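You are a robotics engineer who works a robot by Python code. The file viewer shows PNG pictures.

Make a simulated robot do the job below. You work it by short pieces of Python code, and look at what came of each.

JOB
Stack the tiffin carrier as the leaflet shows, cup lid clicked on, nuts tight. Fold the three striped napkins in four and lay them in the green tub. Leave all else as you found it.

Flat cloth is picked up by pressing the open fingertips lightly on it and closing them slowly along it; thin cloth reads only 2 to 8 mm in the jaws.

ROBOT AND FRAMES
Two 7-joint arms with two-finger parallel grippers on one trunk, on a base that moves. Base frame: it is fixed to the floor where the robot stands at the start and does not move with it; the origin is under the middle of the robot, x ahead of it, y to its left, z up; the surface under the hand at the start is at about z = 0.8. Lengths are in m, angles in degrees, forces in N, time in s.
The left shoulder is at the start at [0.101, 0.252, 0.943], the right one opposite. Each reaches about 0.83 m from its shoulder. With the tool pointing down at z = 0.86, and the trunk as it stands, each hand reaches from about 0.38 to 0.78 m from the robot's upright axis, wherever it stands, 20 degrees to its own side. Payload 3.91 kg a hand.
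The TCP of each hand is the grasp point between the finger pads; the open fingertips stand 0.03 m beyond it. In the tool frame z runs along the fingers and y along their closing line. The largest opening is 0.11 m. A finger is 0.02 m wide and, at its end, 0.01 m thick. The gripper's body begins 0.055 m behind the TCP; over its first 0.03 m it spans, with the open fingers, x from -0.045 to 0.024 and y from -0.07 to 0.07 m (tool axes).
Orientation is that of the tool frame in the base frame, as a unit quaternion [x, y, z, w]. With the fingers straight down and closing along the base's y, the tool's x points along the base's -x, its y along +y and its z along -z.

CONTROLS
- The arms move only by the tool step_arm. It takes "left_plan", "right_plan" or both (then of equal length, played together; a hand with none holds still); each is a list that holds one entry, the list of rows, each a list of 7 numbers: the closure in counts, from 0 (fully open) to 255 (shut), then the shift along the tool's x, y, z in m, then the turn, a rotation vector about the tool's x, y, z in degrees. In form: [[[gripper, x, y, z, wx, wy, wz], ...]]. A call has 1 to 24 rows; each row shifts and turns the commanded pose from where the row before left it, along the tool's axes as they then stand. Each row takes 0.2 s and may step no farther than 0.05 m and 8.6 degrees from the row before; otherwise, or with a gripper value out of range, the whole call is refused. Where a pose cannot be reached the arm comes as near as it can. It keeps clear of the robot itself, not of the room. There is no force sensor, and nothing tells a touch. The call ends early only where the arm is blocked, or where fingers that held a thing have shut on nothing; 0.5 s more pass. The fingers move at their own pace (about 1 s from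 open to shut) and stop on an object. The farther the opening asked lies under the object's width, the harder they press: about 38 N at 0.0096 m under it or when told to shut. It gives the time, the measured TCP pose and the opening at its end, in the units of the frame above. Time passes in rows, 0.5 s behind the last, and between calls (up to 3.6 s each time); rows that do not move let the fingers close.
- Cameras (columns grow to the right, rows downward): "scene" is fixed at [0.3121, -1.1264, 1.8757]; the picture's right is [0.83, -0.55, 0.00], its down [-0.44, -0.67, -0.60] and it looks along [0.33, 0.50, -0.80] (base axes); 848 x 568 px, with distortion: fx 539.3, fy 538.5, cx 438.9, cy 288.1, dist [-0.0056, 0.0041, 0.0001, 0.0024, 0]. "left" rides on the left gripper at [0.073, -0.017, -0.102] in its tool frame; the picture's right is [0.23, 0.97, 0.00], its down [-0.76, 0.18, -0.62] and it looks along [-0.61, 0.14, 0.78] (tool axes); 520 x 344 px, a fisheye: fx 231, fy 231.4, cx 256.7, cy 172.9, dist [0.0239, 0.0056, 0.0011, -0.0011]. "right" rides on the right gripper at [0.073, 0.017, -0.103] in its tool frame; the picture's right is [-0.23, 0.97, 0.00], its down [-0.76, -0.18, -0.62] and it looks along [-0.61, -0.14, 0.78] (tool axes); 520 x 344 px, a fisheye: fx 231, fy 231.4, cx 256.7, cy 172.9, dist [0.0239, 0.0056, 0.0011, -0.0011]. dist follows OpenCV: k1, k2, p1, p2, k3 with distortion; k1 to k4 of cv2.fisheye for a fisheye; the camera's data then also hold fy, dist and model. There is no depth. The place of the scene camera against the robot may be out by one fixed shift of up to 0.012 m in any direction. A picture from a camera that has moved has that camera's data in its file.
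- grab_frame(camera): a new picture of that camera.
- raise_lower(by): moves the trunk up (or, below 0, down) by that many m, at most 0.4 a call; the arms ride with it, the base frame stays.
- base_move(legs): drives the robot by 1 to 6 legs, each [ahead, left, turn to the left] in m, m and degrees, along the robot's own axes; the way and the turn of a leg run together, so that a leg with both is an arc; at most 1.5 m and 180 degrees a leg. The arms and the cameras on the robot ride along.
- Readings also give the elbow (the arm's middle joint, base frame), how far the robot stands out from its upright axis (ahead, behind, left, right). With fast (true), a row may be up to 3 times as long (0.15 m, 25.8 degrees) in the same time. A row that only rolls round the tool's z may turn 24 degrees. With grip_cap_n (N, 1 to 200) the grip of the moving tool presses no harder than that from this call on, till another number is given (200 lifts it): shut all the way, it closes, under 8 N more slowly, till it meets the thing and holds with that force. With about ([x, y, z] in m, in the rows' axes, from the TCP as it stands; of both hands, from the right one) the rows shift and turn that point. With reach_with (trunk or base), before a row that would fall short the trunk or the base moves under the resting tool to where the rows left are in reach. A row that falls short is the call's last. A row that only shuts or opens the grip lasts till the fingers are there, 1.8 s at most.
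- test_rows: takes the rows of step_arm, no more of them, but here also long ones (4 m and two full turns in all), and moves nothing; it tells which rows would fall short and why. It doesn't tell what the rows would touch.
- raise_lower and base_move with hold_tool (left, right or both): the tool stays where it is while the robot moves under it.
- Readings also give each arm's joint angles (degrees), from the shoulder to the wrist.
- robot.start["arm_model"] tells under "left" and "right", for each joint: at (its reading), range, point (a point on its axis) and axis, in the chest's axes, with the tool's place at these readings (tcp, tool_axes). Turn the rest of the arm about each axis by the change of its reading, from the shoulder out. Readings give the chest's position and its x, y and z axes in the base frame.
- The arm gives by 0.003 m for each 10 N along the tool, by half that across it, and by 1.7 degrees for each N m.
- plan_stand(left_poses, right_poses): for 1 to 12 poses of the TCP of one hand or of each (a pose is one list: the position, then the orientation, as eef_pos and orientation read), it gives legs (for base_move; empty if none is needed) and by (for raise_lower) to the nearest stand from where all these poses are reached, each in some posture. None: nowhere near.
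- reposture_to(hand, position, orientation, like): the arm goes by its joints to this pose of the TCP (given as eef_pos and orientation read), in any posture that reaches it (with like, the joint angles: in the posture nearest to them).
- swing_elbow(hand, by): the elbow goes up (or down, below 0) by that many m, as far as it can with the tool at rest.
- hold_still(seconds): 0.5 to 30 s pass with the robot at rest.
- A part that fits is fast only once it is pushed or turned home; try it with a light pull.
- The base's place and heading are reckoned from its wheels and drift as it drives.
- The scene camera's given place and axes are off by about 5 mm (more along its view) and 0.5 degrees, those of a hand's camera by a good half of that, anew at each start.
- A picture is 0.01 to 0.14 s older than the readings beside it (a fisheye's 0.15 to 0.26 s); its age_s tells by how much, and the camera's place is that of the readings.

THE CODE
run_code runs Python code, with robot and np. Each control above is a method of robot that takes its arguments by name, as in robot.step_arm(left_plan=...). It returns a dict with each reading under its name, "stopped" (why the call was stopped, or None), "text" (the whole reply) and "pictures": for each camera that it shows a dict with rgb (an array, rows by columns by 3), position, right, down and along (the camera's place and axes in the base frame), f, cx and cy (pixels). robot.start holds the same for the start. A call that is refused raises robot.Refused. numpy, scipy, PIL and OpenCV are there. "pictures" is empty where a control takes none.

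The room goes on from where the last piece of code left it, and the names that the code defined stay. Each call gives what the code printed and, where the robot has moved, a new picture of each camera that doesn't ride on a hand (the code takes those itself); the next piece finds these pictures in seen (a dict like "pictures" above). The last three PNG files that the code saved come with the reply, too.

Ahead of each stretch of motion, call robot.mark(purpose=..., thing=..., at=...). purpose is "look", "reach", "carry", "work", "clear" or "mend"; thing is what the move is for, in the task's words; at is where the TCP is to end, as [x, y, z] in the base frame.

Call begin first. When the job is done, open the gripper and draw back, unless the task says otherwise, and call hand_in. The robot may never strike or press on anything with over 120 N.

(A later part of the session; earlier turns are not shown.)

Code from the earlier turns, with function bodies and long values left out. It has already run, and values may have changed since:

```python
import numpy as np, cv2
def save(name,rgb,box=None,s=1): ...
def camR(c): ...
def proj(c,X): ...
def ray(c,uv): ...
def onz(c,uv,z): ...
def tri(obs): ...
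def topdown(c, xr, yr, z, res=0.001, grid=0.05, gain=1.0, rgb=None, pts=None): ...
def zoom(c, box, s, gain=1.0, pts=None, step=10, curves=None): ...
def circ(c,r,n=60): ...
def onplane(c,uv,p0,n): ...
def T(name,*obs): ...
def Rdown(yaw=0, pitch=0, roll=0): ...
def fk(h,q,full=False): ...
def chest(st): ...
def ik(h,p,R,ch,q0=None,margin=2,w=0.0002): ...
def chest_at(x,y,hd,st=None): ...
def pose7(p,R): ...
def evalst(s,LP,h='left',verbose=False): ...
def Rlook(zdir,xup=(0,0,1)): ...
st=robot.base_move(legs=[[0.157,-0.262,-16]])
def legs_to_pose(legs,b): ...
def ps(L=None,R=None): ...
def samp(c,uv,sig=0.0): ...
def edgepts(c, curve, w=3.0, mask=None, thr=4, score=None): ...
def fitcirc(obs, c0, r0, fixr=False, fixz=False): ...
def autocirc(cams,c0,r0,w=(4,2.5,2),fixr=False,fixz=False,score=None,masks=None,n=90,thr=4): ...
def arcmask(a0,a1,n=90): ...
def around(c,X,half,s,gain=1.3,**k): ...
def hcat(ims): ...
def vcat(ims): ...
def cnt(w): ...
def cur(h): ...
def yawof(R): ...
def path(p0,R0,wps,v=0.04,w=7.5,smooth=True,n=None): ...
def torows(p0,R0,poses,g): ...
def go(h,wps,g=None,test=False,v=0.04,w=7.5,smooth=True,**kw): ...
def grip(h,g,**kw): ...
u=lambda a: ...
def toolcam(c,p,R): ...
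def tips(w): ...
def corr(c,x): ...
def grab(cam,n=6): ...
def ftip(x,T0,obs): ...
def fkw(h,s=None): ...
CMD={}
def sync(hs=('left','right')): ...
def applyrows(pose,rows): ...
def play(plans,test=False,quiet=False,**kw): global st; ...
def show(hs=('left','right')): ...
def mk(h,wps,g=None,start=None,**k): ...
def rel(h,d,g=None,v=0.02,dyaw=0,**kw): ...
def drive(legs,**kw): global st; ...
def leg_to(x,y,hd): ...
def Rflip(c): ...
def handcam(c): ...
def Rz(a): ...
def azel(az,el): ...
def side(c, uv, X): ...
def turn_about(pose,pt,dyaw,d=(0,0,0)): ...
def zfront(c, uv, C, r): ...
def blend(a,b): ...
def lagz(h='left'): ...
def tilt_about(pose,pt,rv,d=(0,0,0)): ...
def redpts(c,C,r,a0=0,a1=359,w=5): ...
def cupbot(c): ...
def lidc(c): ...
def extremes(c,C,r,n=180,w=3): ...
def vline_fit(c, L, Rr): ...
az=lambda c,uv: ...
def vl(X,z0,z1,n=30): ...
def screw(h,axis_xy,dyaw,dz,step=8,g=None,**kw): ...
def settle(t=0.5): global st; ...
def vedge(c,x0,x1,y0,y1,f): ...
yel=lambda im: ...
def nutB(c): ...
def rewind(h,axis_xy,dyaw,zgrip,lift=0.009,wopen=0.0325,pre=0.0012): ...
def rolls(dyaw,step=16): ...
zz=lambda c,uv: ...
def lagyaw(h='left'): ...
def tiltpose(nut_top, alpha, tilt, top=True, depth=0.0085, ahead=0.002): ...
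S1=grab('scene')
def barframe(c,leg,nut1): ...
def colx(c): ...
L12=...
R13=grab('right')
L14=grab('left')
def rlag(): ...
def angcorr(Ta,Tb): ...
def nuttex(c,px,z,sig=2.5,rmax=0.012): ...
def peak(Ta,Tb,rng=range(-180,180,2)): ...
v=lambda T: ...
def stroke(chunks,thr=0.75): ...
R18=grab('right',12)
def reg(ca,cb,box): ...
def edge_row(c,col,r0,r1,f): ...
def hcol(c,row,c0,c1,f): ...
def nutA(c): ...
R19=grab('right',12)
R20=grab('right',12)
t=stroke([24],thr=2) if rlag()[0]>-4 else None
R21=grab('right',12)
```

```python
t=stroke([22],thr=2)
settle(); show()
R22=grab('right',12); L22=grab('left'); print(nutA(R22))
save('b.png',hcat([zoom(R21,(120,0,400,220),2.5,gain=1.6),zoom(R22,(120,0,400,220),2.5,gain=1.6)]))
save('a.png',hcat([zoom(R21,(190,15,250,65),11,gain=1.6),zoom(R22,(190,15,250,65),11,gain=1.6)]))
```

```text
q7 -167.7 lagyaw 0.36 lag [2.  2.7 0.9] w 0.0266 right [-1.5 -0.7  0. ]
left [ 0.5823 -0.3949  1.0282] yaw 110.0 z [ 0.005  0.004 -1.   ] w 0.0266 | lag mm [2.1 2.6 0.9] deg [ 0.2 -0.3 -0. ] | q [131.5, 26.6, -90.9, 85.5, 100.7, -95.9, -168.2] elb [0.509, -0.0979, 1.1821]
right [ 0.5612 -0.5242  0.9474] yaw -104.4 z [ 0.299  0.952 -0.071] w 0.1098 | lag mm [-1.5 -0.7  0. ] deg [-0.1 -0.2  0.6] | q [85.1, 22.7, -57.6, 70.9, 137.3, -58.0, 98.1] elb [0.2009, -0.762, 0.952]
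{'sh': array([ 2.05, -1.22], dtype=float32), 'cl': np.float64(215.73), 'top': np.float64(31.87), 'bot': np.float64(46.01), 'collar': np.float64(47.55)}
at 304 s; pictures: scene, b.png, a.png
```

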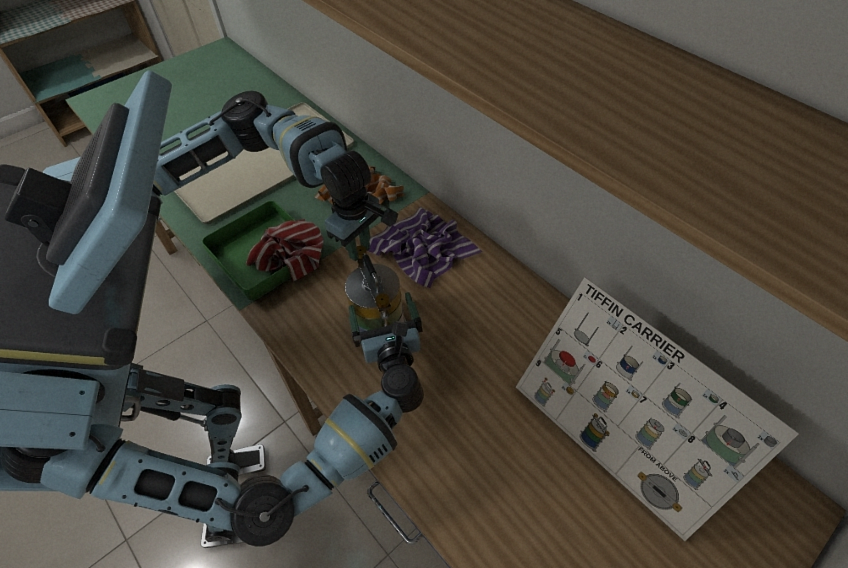

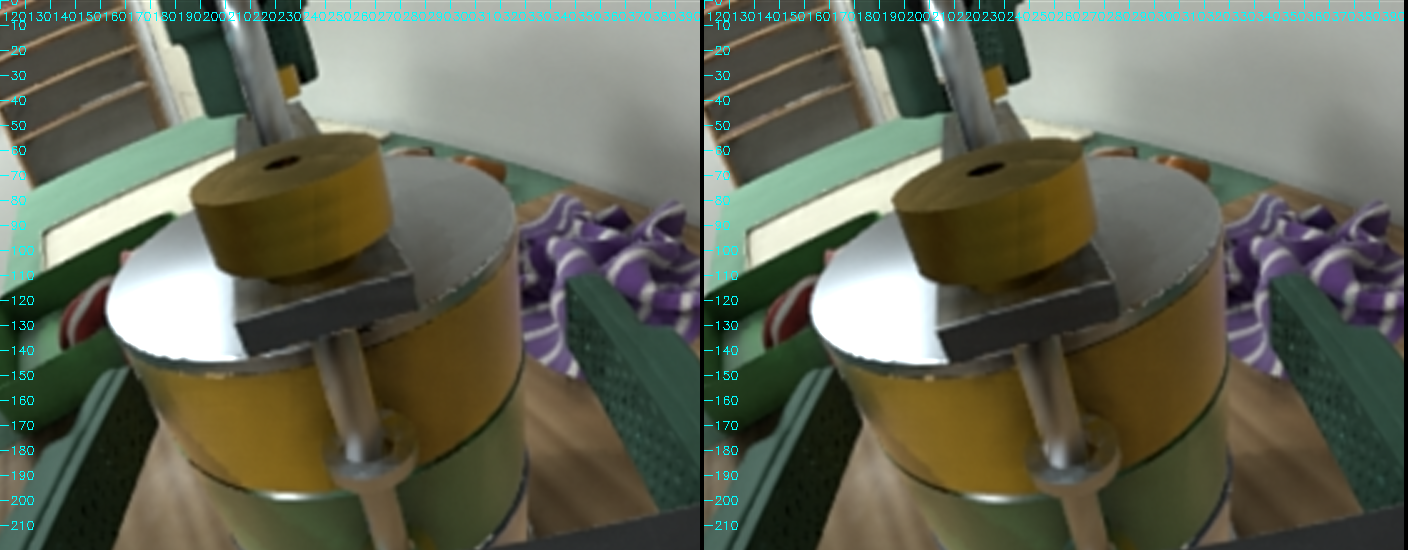

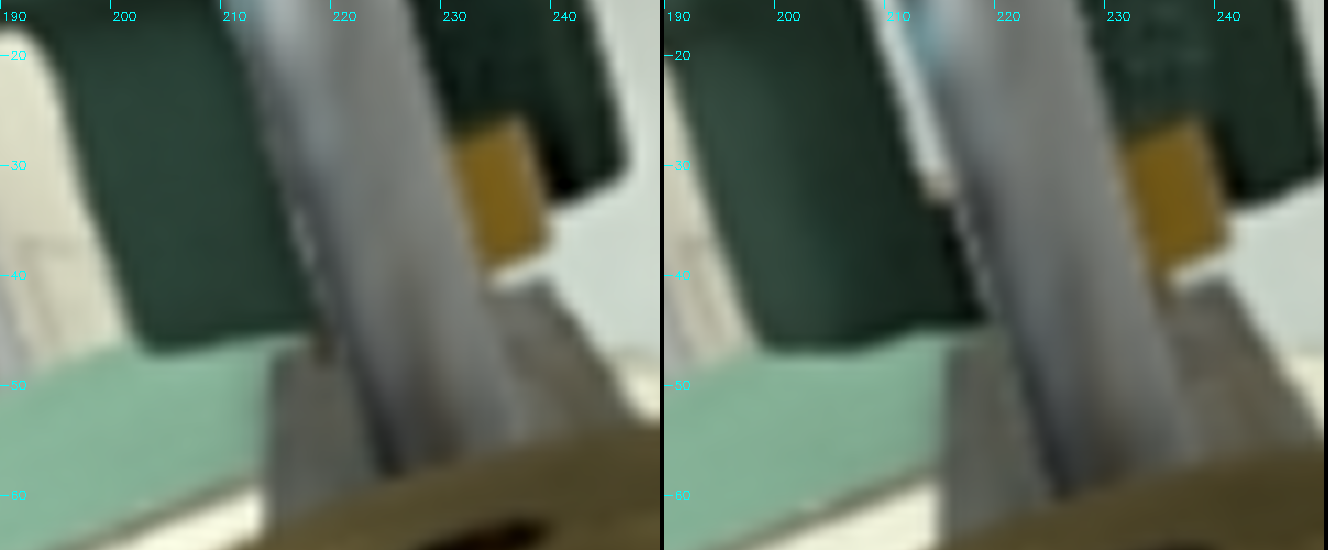

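```python
c2,_,_=autocirc([L22],onz(L22,(261.3,138.7),1.0045),0.01408,fixz=True); print('nut',c2,proj(L22,c2))
AXA2=np.array([0.5812,-0.3968,0])
play({'left':rewind('left',AXA2,150,1.028)}); print(lagyaw(),rlag())
t=stroke([16,24,24,24],thr=2)
settle(); show()
R23=grab('right',12); L23=grab('left'); print(nutA(R23))
save('b.png',hcat([zoom(R22,(120,0,400,220),2.5,gain=1.6),zoom(R23,(120,0,400,220),2.5,gain=1.6)]))
save('a.png',hcat([zoom(L22,(215,90,305,170),8,gain=2),zoom(L23,(215,90,305,170),8,gain=2)]))
```

```text
nut [ 0.58269058 -0.39473282  1.0045    ] [262.33568527 136.57750285]
left [ 0.5825 -0.3949  1.0285] yaw -99.8 z [ 0.003 -0.    -1.   ] w 0.0266 | lag mm [1.3 1.9 1.7] deg [-0.  -0.2  0.2] | q [138.1, 26.1, -101.1, 85.6, 107.3, -89.1, -19.6] elb [0.5011, -0.097, 1.214]
0.18336148041895017 [-1.4 -0.8  0.4]
q7 -35.4 lagyaw 0.17 lag [1.6 1.2 1.6] w 0.0266 right [-1.4 -0.8  0.4]
q7 -58.2 lagyaw 1.11 lag [2.4 0.7 1.7] w 0.0262 right [-1.7 -0.6  0.2]
 settled 0.96 [-1.7 -0.6  0.2]
left [ 0.5835 -0.396   1.0285] yaw -139.0 z [ 0.011 -0.    -1.   ] w 0.0258 | lag mm [2.3 0.8 1.7] deg [-0.  -0.6  1. ] | q [136.0, 26.3, -98.3, 85.5, 105.0, -90.7, -58.3] elb [0.5039, -0.097, 1.2061]
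right [ 0.561  -0.524   0.9476] yaw -105.2 z [ 0.298  0.952 -0.07 ] w 0.1098 | lag mm [-1.7 -0.5  0.2] deg [-0.1 -0.1  0.6] | q [84.8, 22.6, -57.6, 70.5, 137.3, -58.1, 97.8] elb [0.2013, -0.7608, 0.9538]
{'sh': array([ 1.89, -0.74], dtype=float32), 'cl': np.float64(215.53), 'top': np.float64(31.74), 'bot': np.float64(43.75), 'collar': np.float64(48.87)}
at 310 s; pictures: scene, b.png, a.png
```

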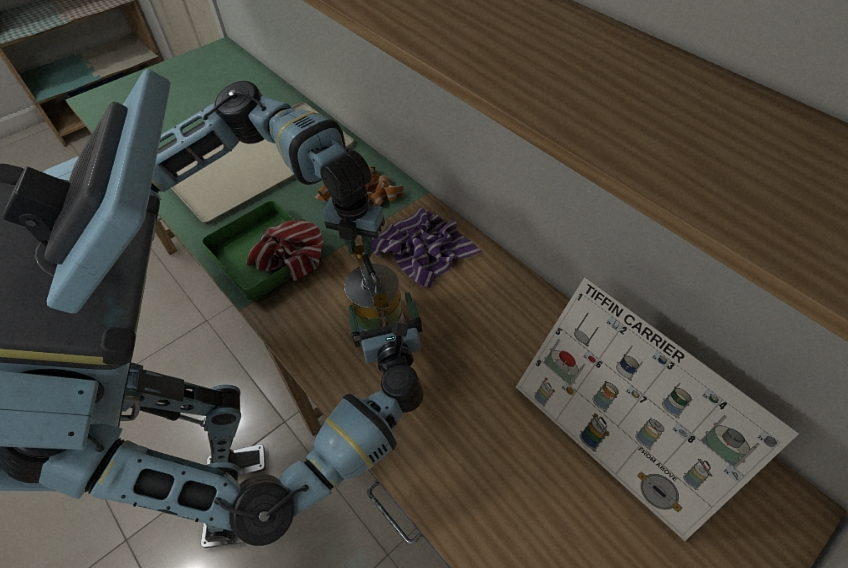

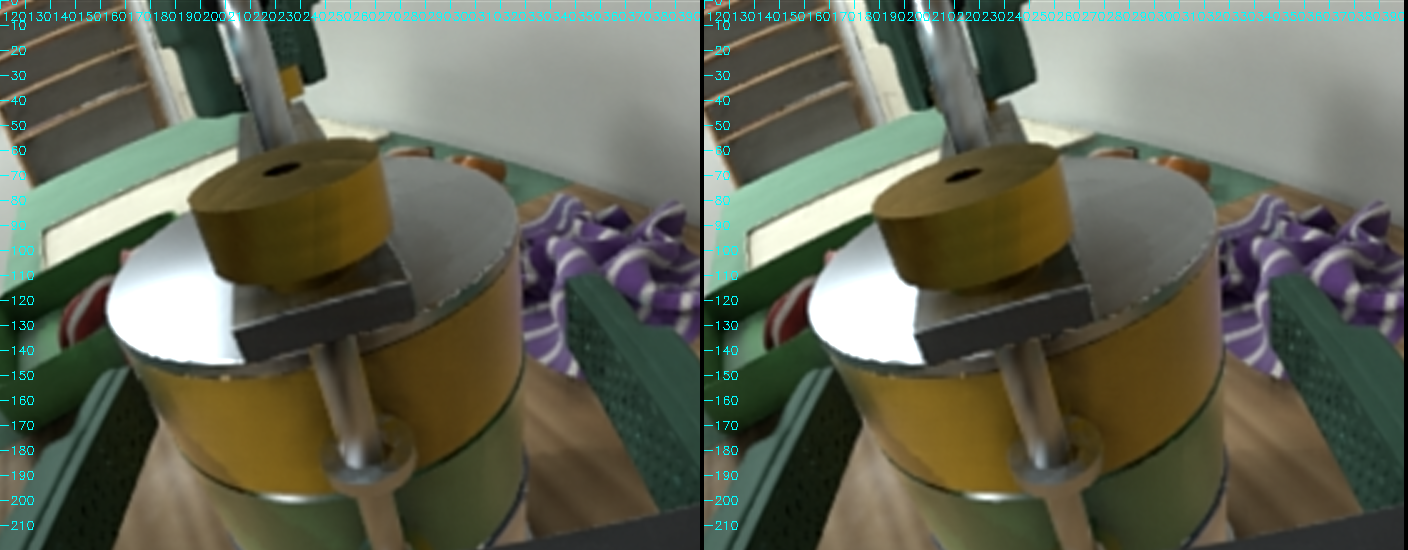

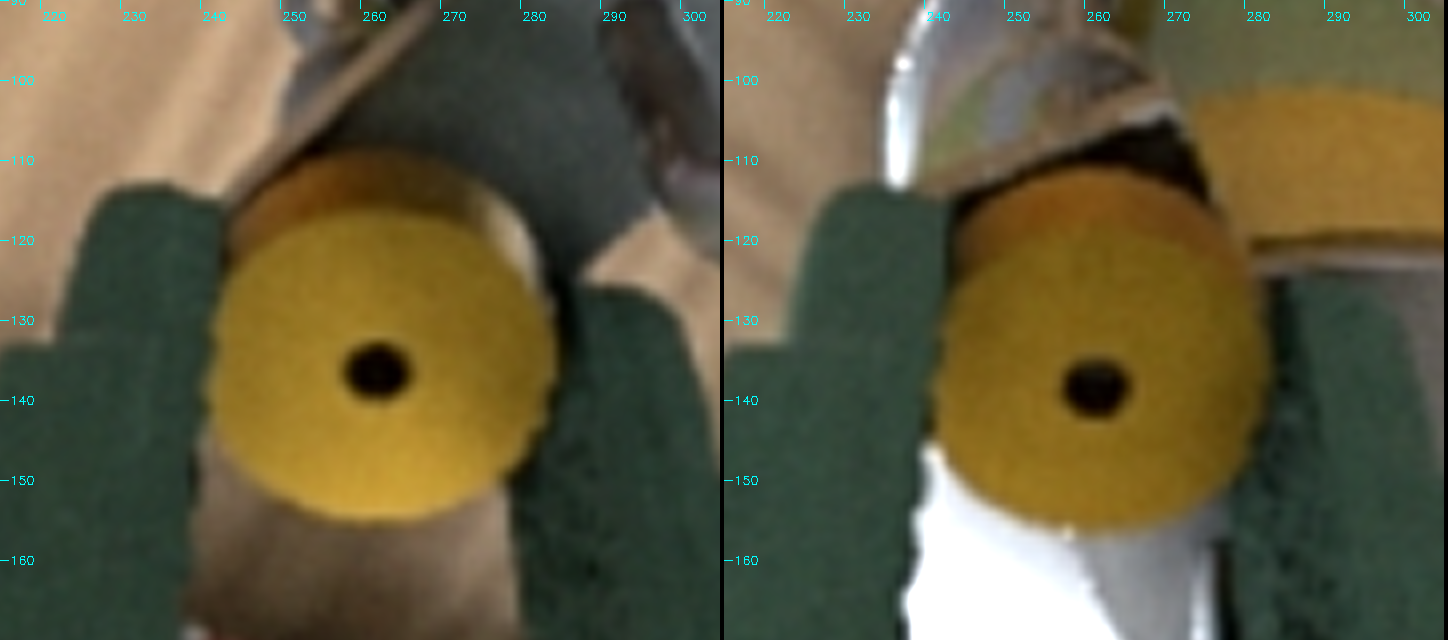

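```python
for k in range(4):
    play({'left':rolls(-24,step=12)},quiet=True)
    c=grab('right',3)
    print('q7',st['left_joint angles'][6],'lagyaw %.2f'%lagyaw(),'lag',((cur('left')[0]-CMD['left'][0])*1000).round(1),'w',st['left_gripper_width'],'right',rlag(),reg(R13,c,(140,5,182,62)).round(2),'nutB shift',reg(R23,c,(195,60,275,120)).round(2))
    if rlag()[0]<-4: break
settle(); show()
R24=grab('right',12); L24=grab('left')
save('b.png',hcat([zoom(R23,(120,0,400,220),2.5,gain=1.6),zoom(R24,(120,0,400,220),2.5,gain=1.6)]))
```

```text
q7 -82.8 lagyaw 0.55 lag [1.5 0.9 1. ] w 0.0266 right [-1.7 -0.5  0.4] [ 2.01 -0.78] nutB shift [ 0.01 -0.02]
q7 -106.1 lagyaw 1.00 lag [2.2 1.7 1.2] w 0.0262 right [-1.5 -0.4  0.7] [ 2.45 -1.  ] nutB shift [ 0.88 -0.7 ]
q7 -130.4 lagyaw 0.57 lag [3.9 2.3 1.5] w 0.0262 right [-1.3  0.1  0.7] [ 1.91 -0.51] nutB shift [-3.53  2.33]
q7 -153.7 lagyaw 0.97 lag [3.4 3.7 0.7] w 0.0266 right [-1.1 -0.3  0.4] [ 1.95 -0.35] nutB shift [-4.79  2.1 ]
left [ 0.5847 -0.3931  1.0275] yaw 125.0 z [ 0.009 -0.    -1.   ] w 0.0266 | lag mm [3.5 3.7 0.7] deg [-0.  -0.5  1. ] | q [132.2, 27.0, -92.2, 85.7, 101.2, -94.8, -153.7] elb [0.5089, -0.096, 1.1851]
right [ 0.5616 -0.5237  0.9479] yaw -105.2 z [ 0.298  0.952 -0.07 ] w 0.1098 | lag mm [-1.1 -0.2  0.5] deg [-0.1 -0.1  0.6] | q [85.1, 22.7, -57.6, 70.9, 137.3, -57.9, 98.2] elb [0.2011, -0.7621, 0.9522]
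at 313 s; pictures: scene, b.png
```

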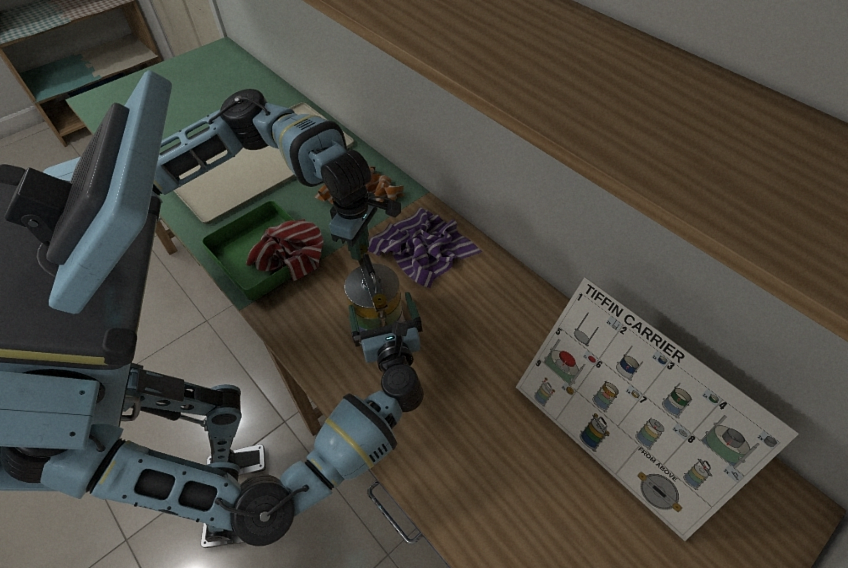

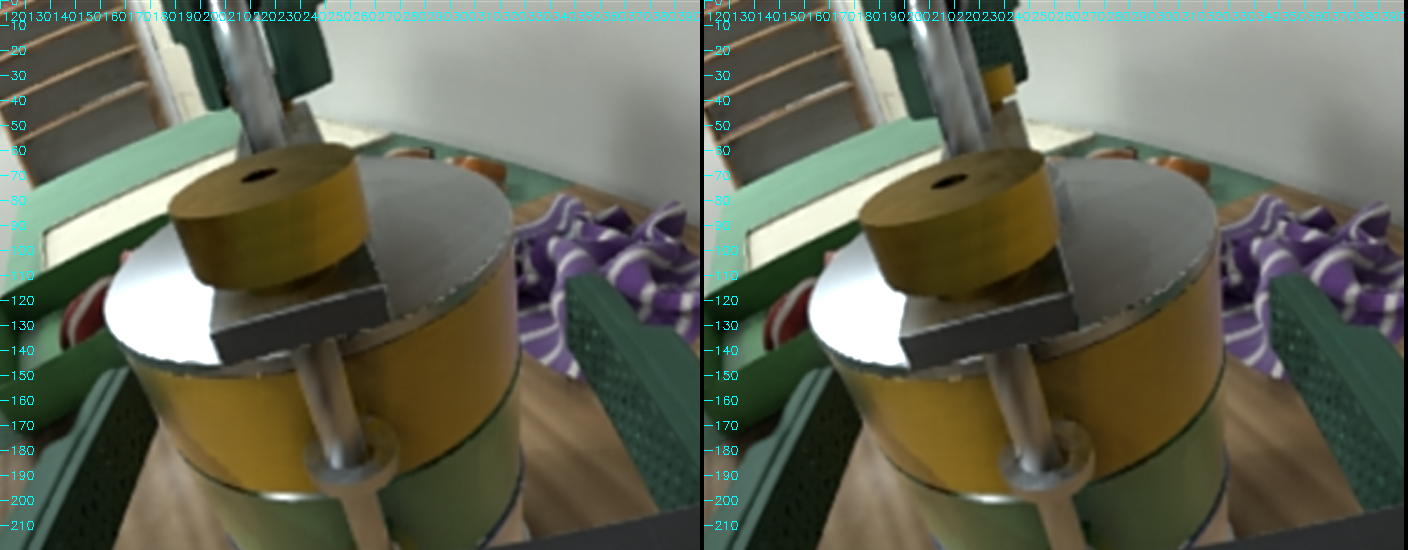

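```python
S0=dict(robot.start['pictures']['scene']); S0['rgb']=S0['rgb'].astype(np.float32)
S2=grab('scene',10)
save('a.png',hcat([zoom(S0,(320,220,440,380),5,gain=1.6),zoom(S2,(320,220,440,380),5,gain=1.6)]))
save('b.png',zoom(L24,(0,0,520,344),2.4,gain=1.4))
save('c.png',zoom(S1,(190,140,500,320),5,gain=1.6))
```

```text
at 313 s; pictures: a.png, b.png, c.png
```

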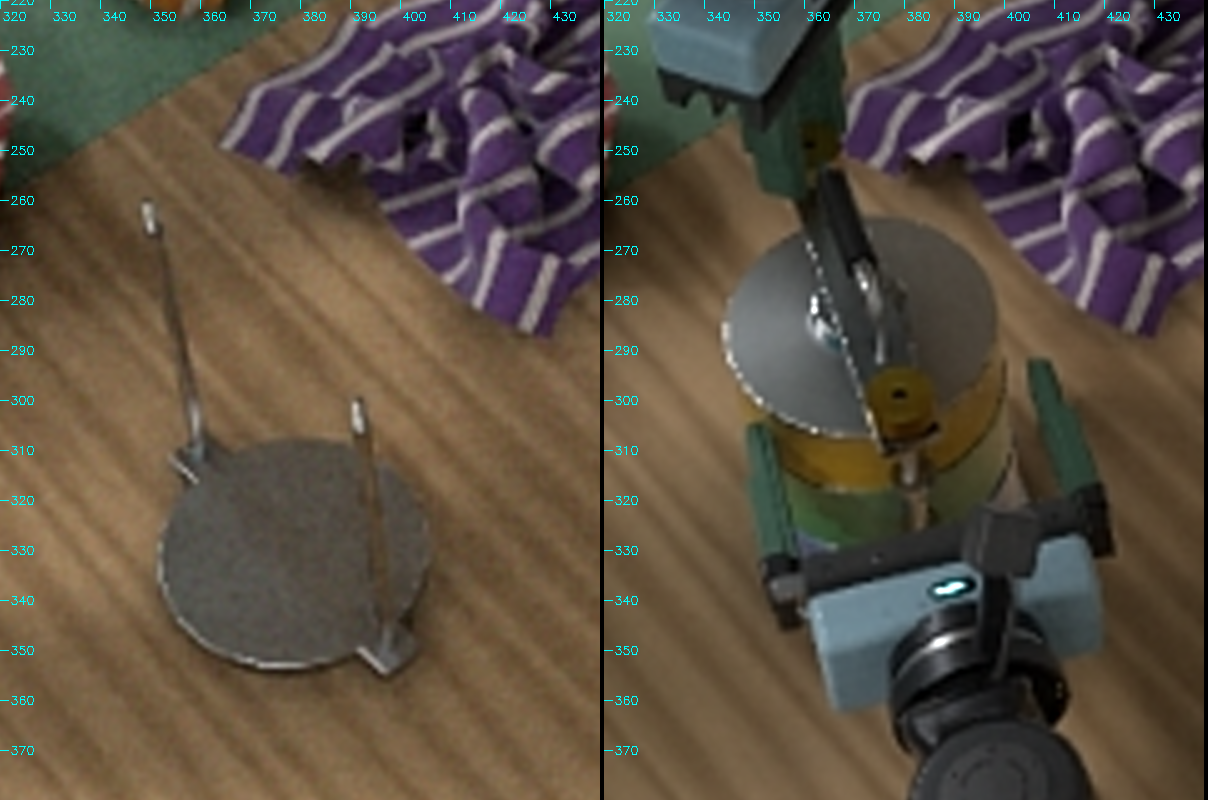

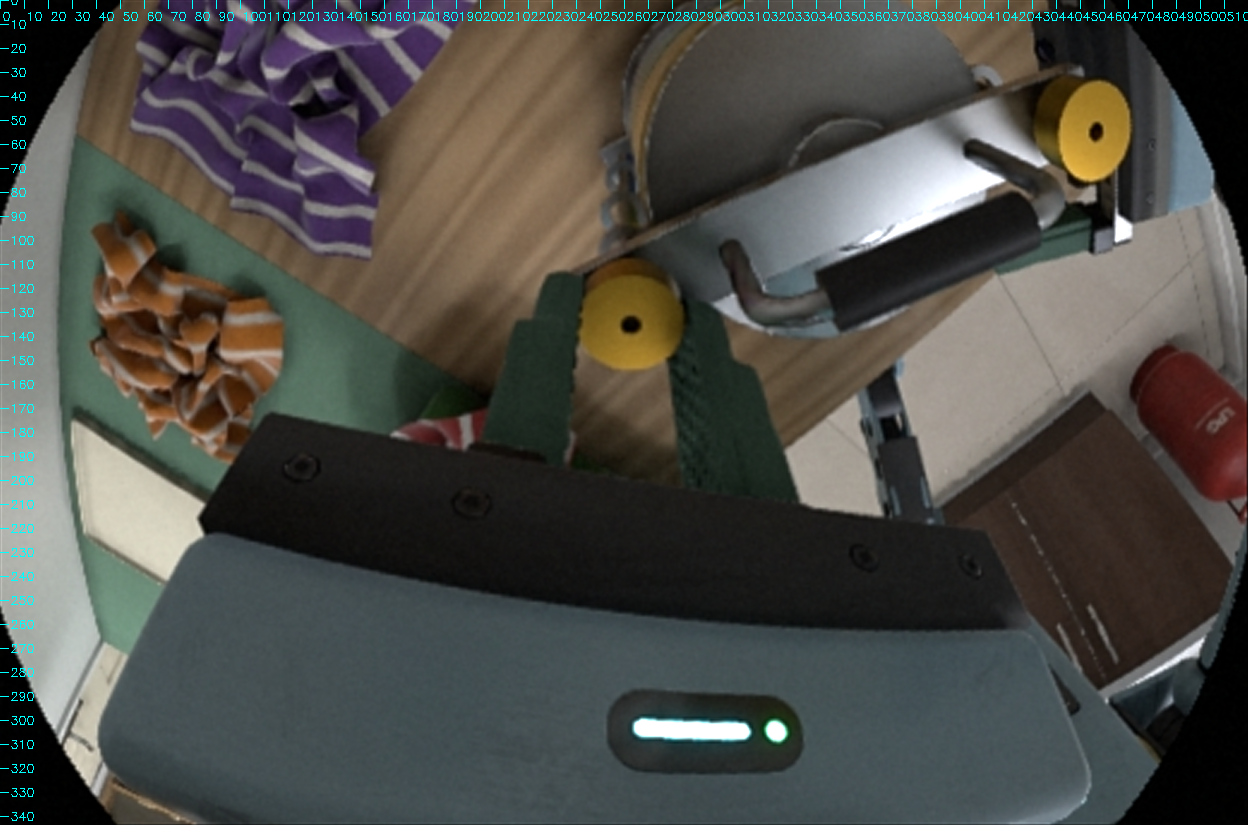

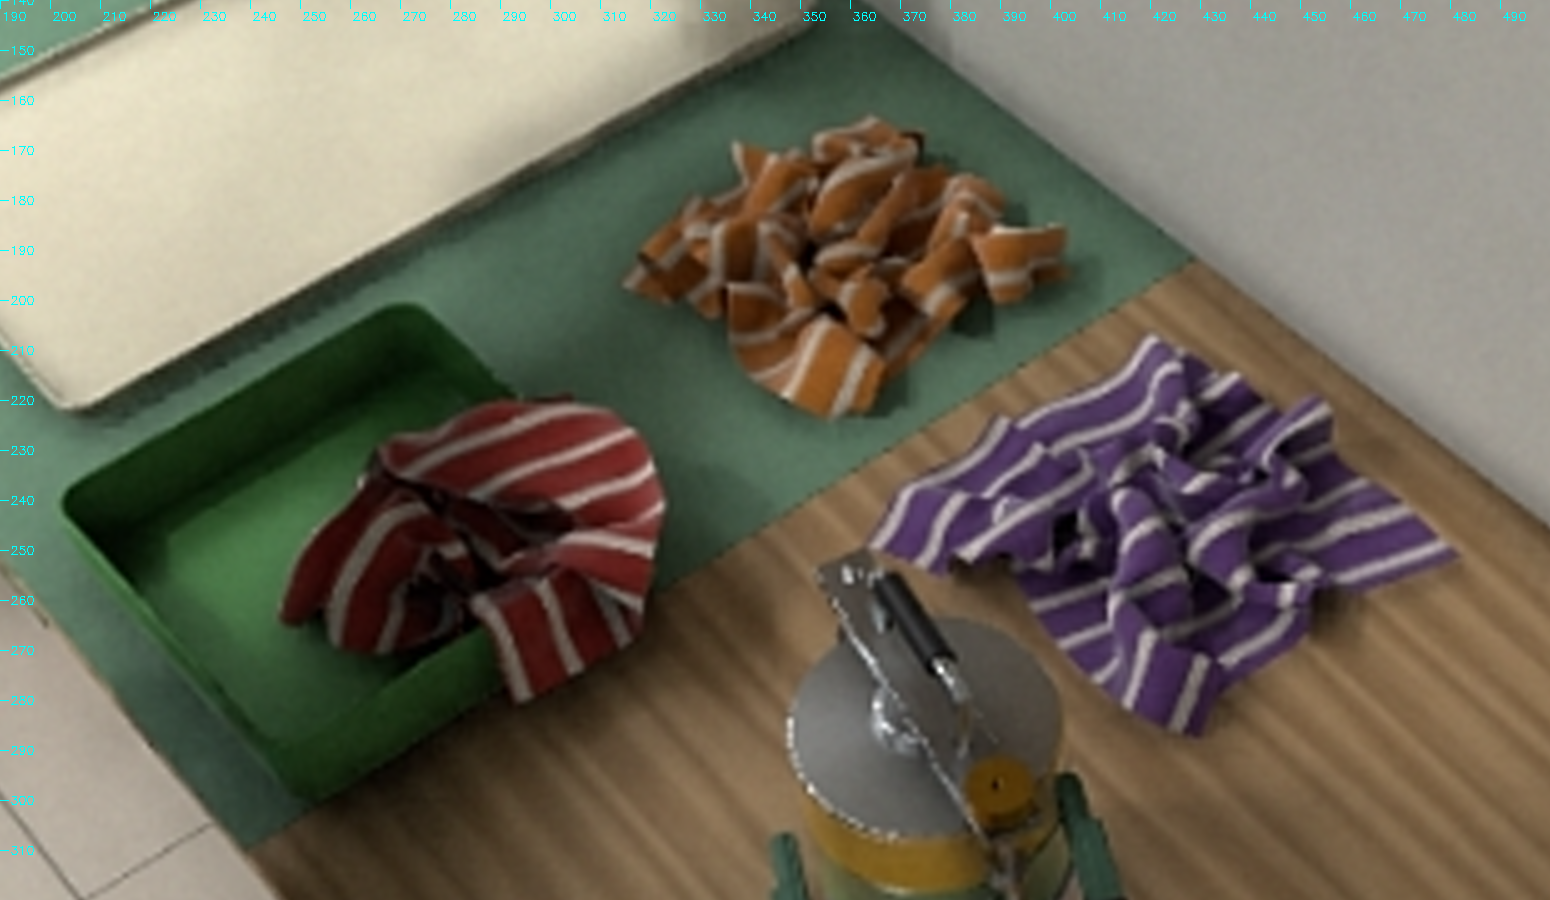

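```python
a0=onz(S0,(349.3,260.5),1.001); b0=onz(S0,(391.3,300),1.001)
a1=onz(S2,(361.3,249),1.004); b1=onz(S2,(379,298.7),1.0055)
ang=lambda v:np.degrees(np.arctan2(v[1],v[0]))
print(a0,b0,ang(a0-b0),np.linalg.norm(a0-b0)); print(a1,b1,ang(a1-b1),np.linalg.norm(a1-b1)); print((a1+b1-a0-b0)/2)
b2=onz(L24,(456.7,55),1.004); a2=onz(L24,(263,135),1.004); print(a2,b2,ang(a2-b2))
save('a.png',topdown(S1,(0.25,1.0),(-0.6,0.2),0.81,res=0.0007,gain=1.6))
```

```text
[ 0.55849261 -0.40961705  1.001     ] [ 0.58042295 -0.54779374  1.001     ] 99.01832540949621 0.13990617176033857
[ 0.59420811 -0.39755443  1.004     ] [ 0.5601876  -0.53437579  1.0055    ] 76.03662329368203 0.14099550010840792
[0.00774007 0.01274029 0.00375   ]
[ 0.58567562 -0.39443921  1.004     ] [ 0.55183117 -0.53295329  1.004     ] 76.26940904685736
at 313 s; pictures: a.png
```

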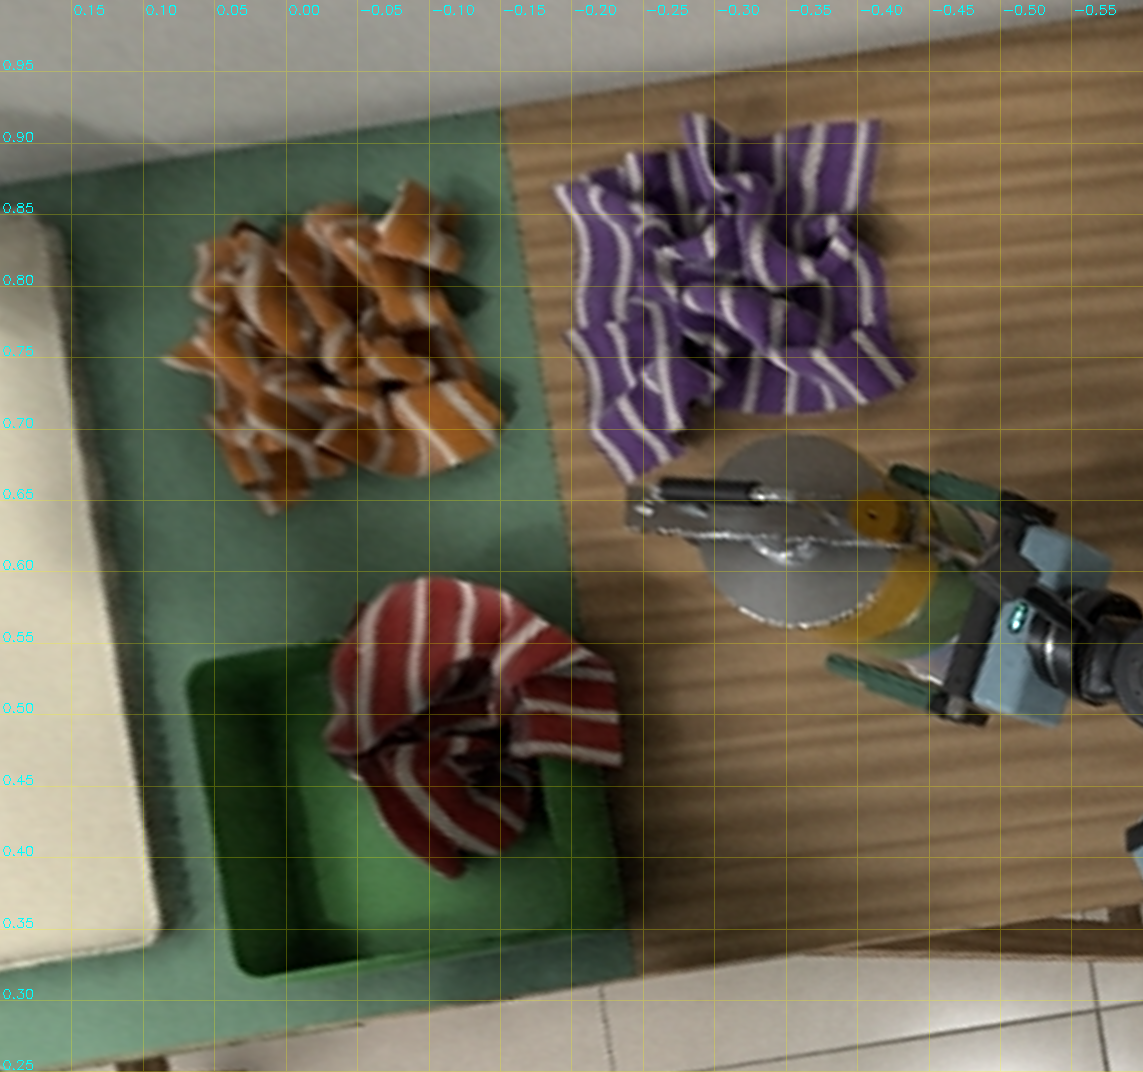

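```python
p0,R0=CMD['left']; pr,Rr=CMD['right']; zr=Rr.as_matrix()[:,2]
go_=cnt(0.038)
pl=cur('left')[0]*[1,1,0]+[-0.001,-0.001,0]
rl=[[go_,0,0,0,0,0,0]]*2+mk('left',[(pl+[0,0,1.06],R0,0.012),(pl+[-0.01,0.03,1.095],Rdown(140),0.03),([0.52,-0.22,1.10],Rdown(205)),([0.48,-0.10,1.07],Rdown(270))],go_,v=0.04,w=8)
n=len(rl)
rr=[[0,0,0,0,0,0,0]]*3+mk('right',[(pr-0.06*zr+[-0.002,0,0],Rr,0.02),(pr-0.13*zr+[0,0,0.01],Rr,0.03),([0.50,-0.74,0.98],Rdown(-100,-45)),([0.50,-0.78,1.0],Rdown(-80,0))],0,w=8)
print(len(rl),len(rr))
ok=play({'left':list(rl),'right':list(rr)},test=True)
```

```text
26 22
26 rows: every row is in reach
at 313 s; pictures: scene
```

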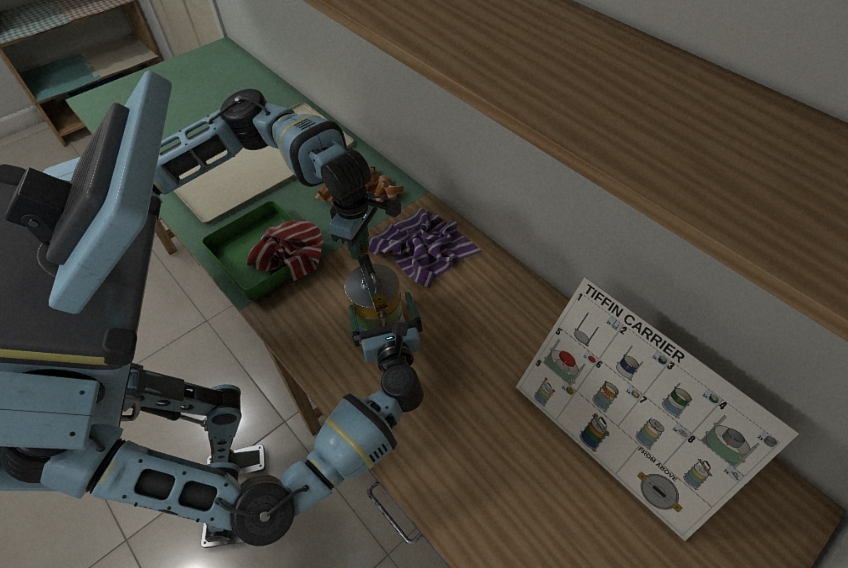

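```python
rr=[[0,0,0,0,0,0,0]]*3+mk('right',[(pr-0.06*zr+[-0.002,0,0],Rr,0.02),(pr-0.13*zr+[0,0,0.01],Rr,0.03),([0.50,-0.74,0.98],Rdown(-95,-45)),([0.48,-0.78,1.02],Rdown(-40,0))],0,n=len(rl)-3,w=8)
print(np.abs(np.array(rr)[:,4:]).max(0), np.linalg.norm(np.array(rr)[:,4:],axis=1).max())
if play({'left':list(rl),'right':list(rr)},test=True):
    robot.mark(purpose="clear",thing="nut",at=[0.48,-0.10,1.07])
    play({'left':rl,'right':rr}); settle()
    L=grab('left',8); S=grab('scene',8); Rr_=grab('right',8)
    save('a.png',zoom(L,(0,0,520,260),3,gain=1.4))
    save('b.png',zoom(S,(190,140,500,380),4,gain=1.6))
```

```text
[2.31626836 7.06424935 5.52980455] 7.428704012168738
26 rows: every row is in reach
left [ 0.4815 -0.0987  1.0703] yaw -90.2 z [ 0.004  0.004 -1.   ] w 0.0376 | lag mm [1.5 1.3 0.3] deg [ 0.2 -0.2 -0.2] | q [152.6, 79.6, -96.9, 128.6, 111.7, -106.8, -15.7] elb [0.3759, 0.1741, 1.1617]
right [ 0.4798 -0.7797  1.02  ] yaw -40.0 z [-0.002  0.005 -1.   ] w 0.1098 | lag mm [-0.2  0.3  0. ] deg [0.3 0.1 0. ] | q [122.1, 36.7, -78.7, 74.3, 89.4, -103.7, 55.3] elb [0.184, -0.8311, 1.1379]
at 321 s; pictures: scene, a.png, b.png
```

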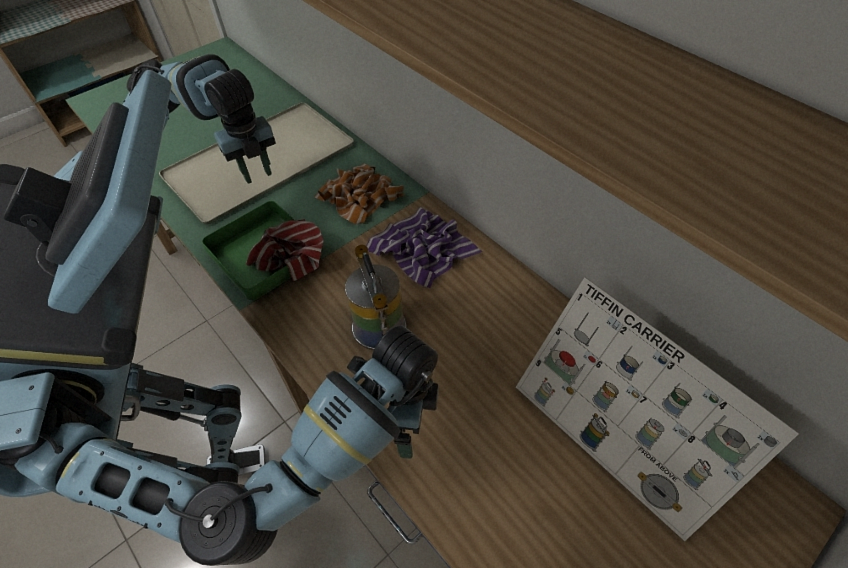

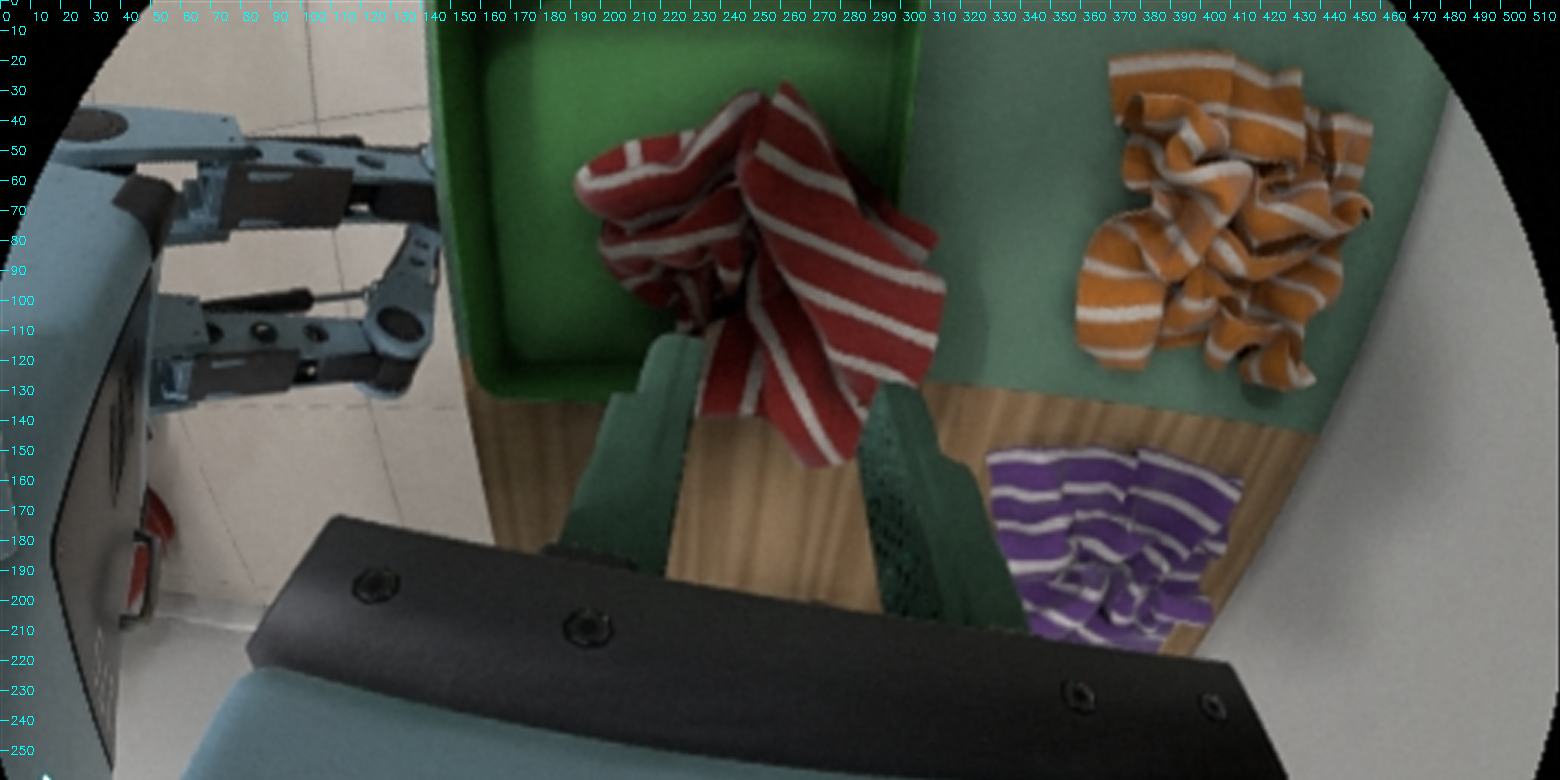

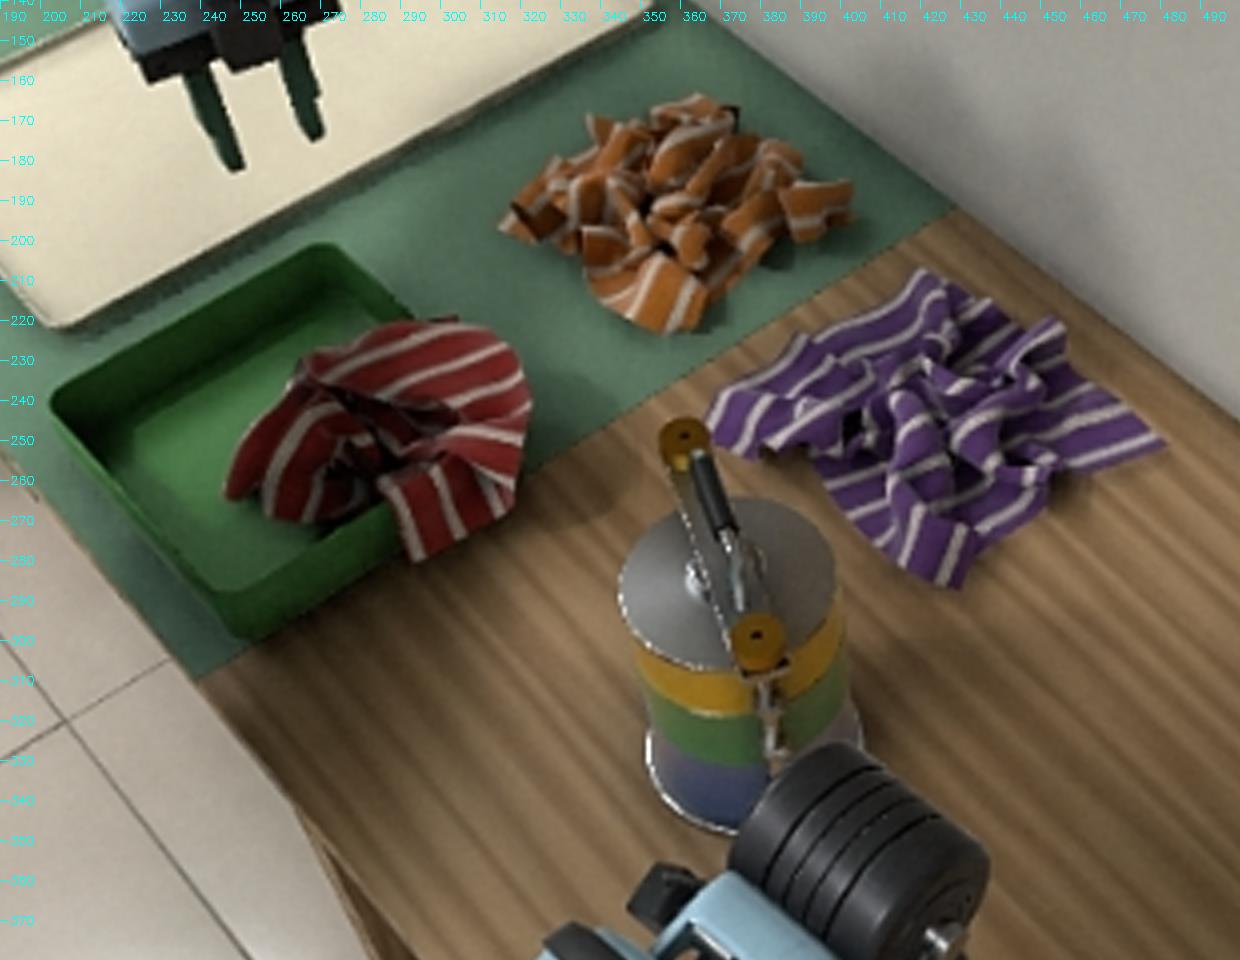

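```python
LR0=grab('left',16); SR0=grab('scene',16)
save('a.png',zoom(LR0,(175,15,330,165),7,gain=2.0))
save('b.png',zoom(SR0,(235,205,335,295),11,gain=2.2))
save('c.png',hcat([zoom(L12,(200,140,320,210),6,gain=2.0),zoom(L14,(330,85,450,215),5,gain=2.0)]))
```

```text
at 321 s; pictures: a.png, b.png, c.png
```

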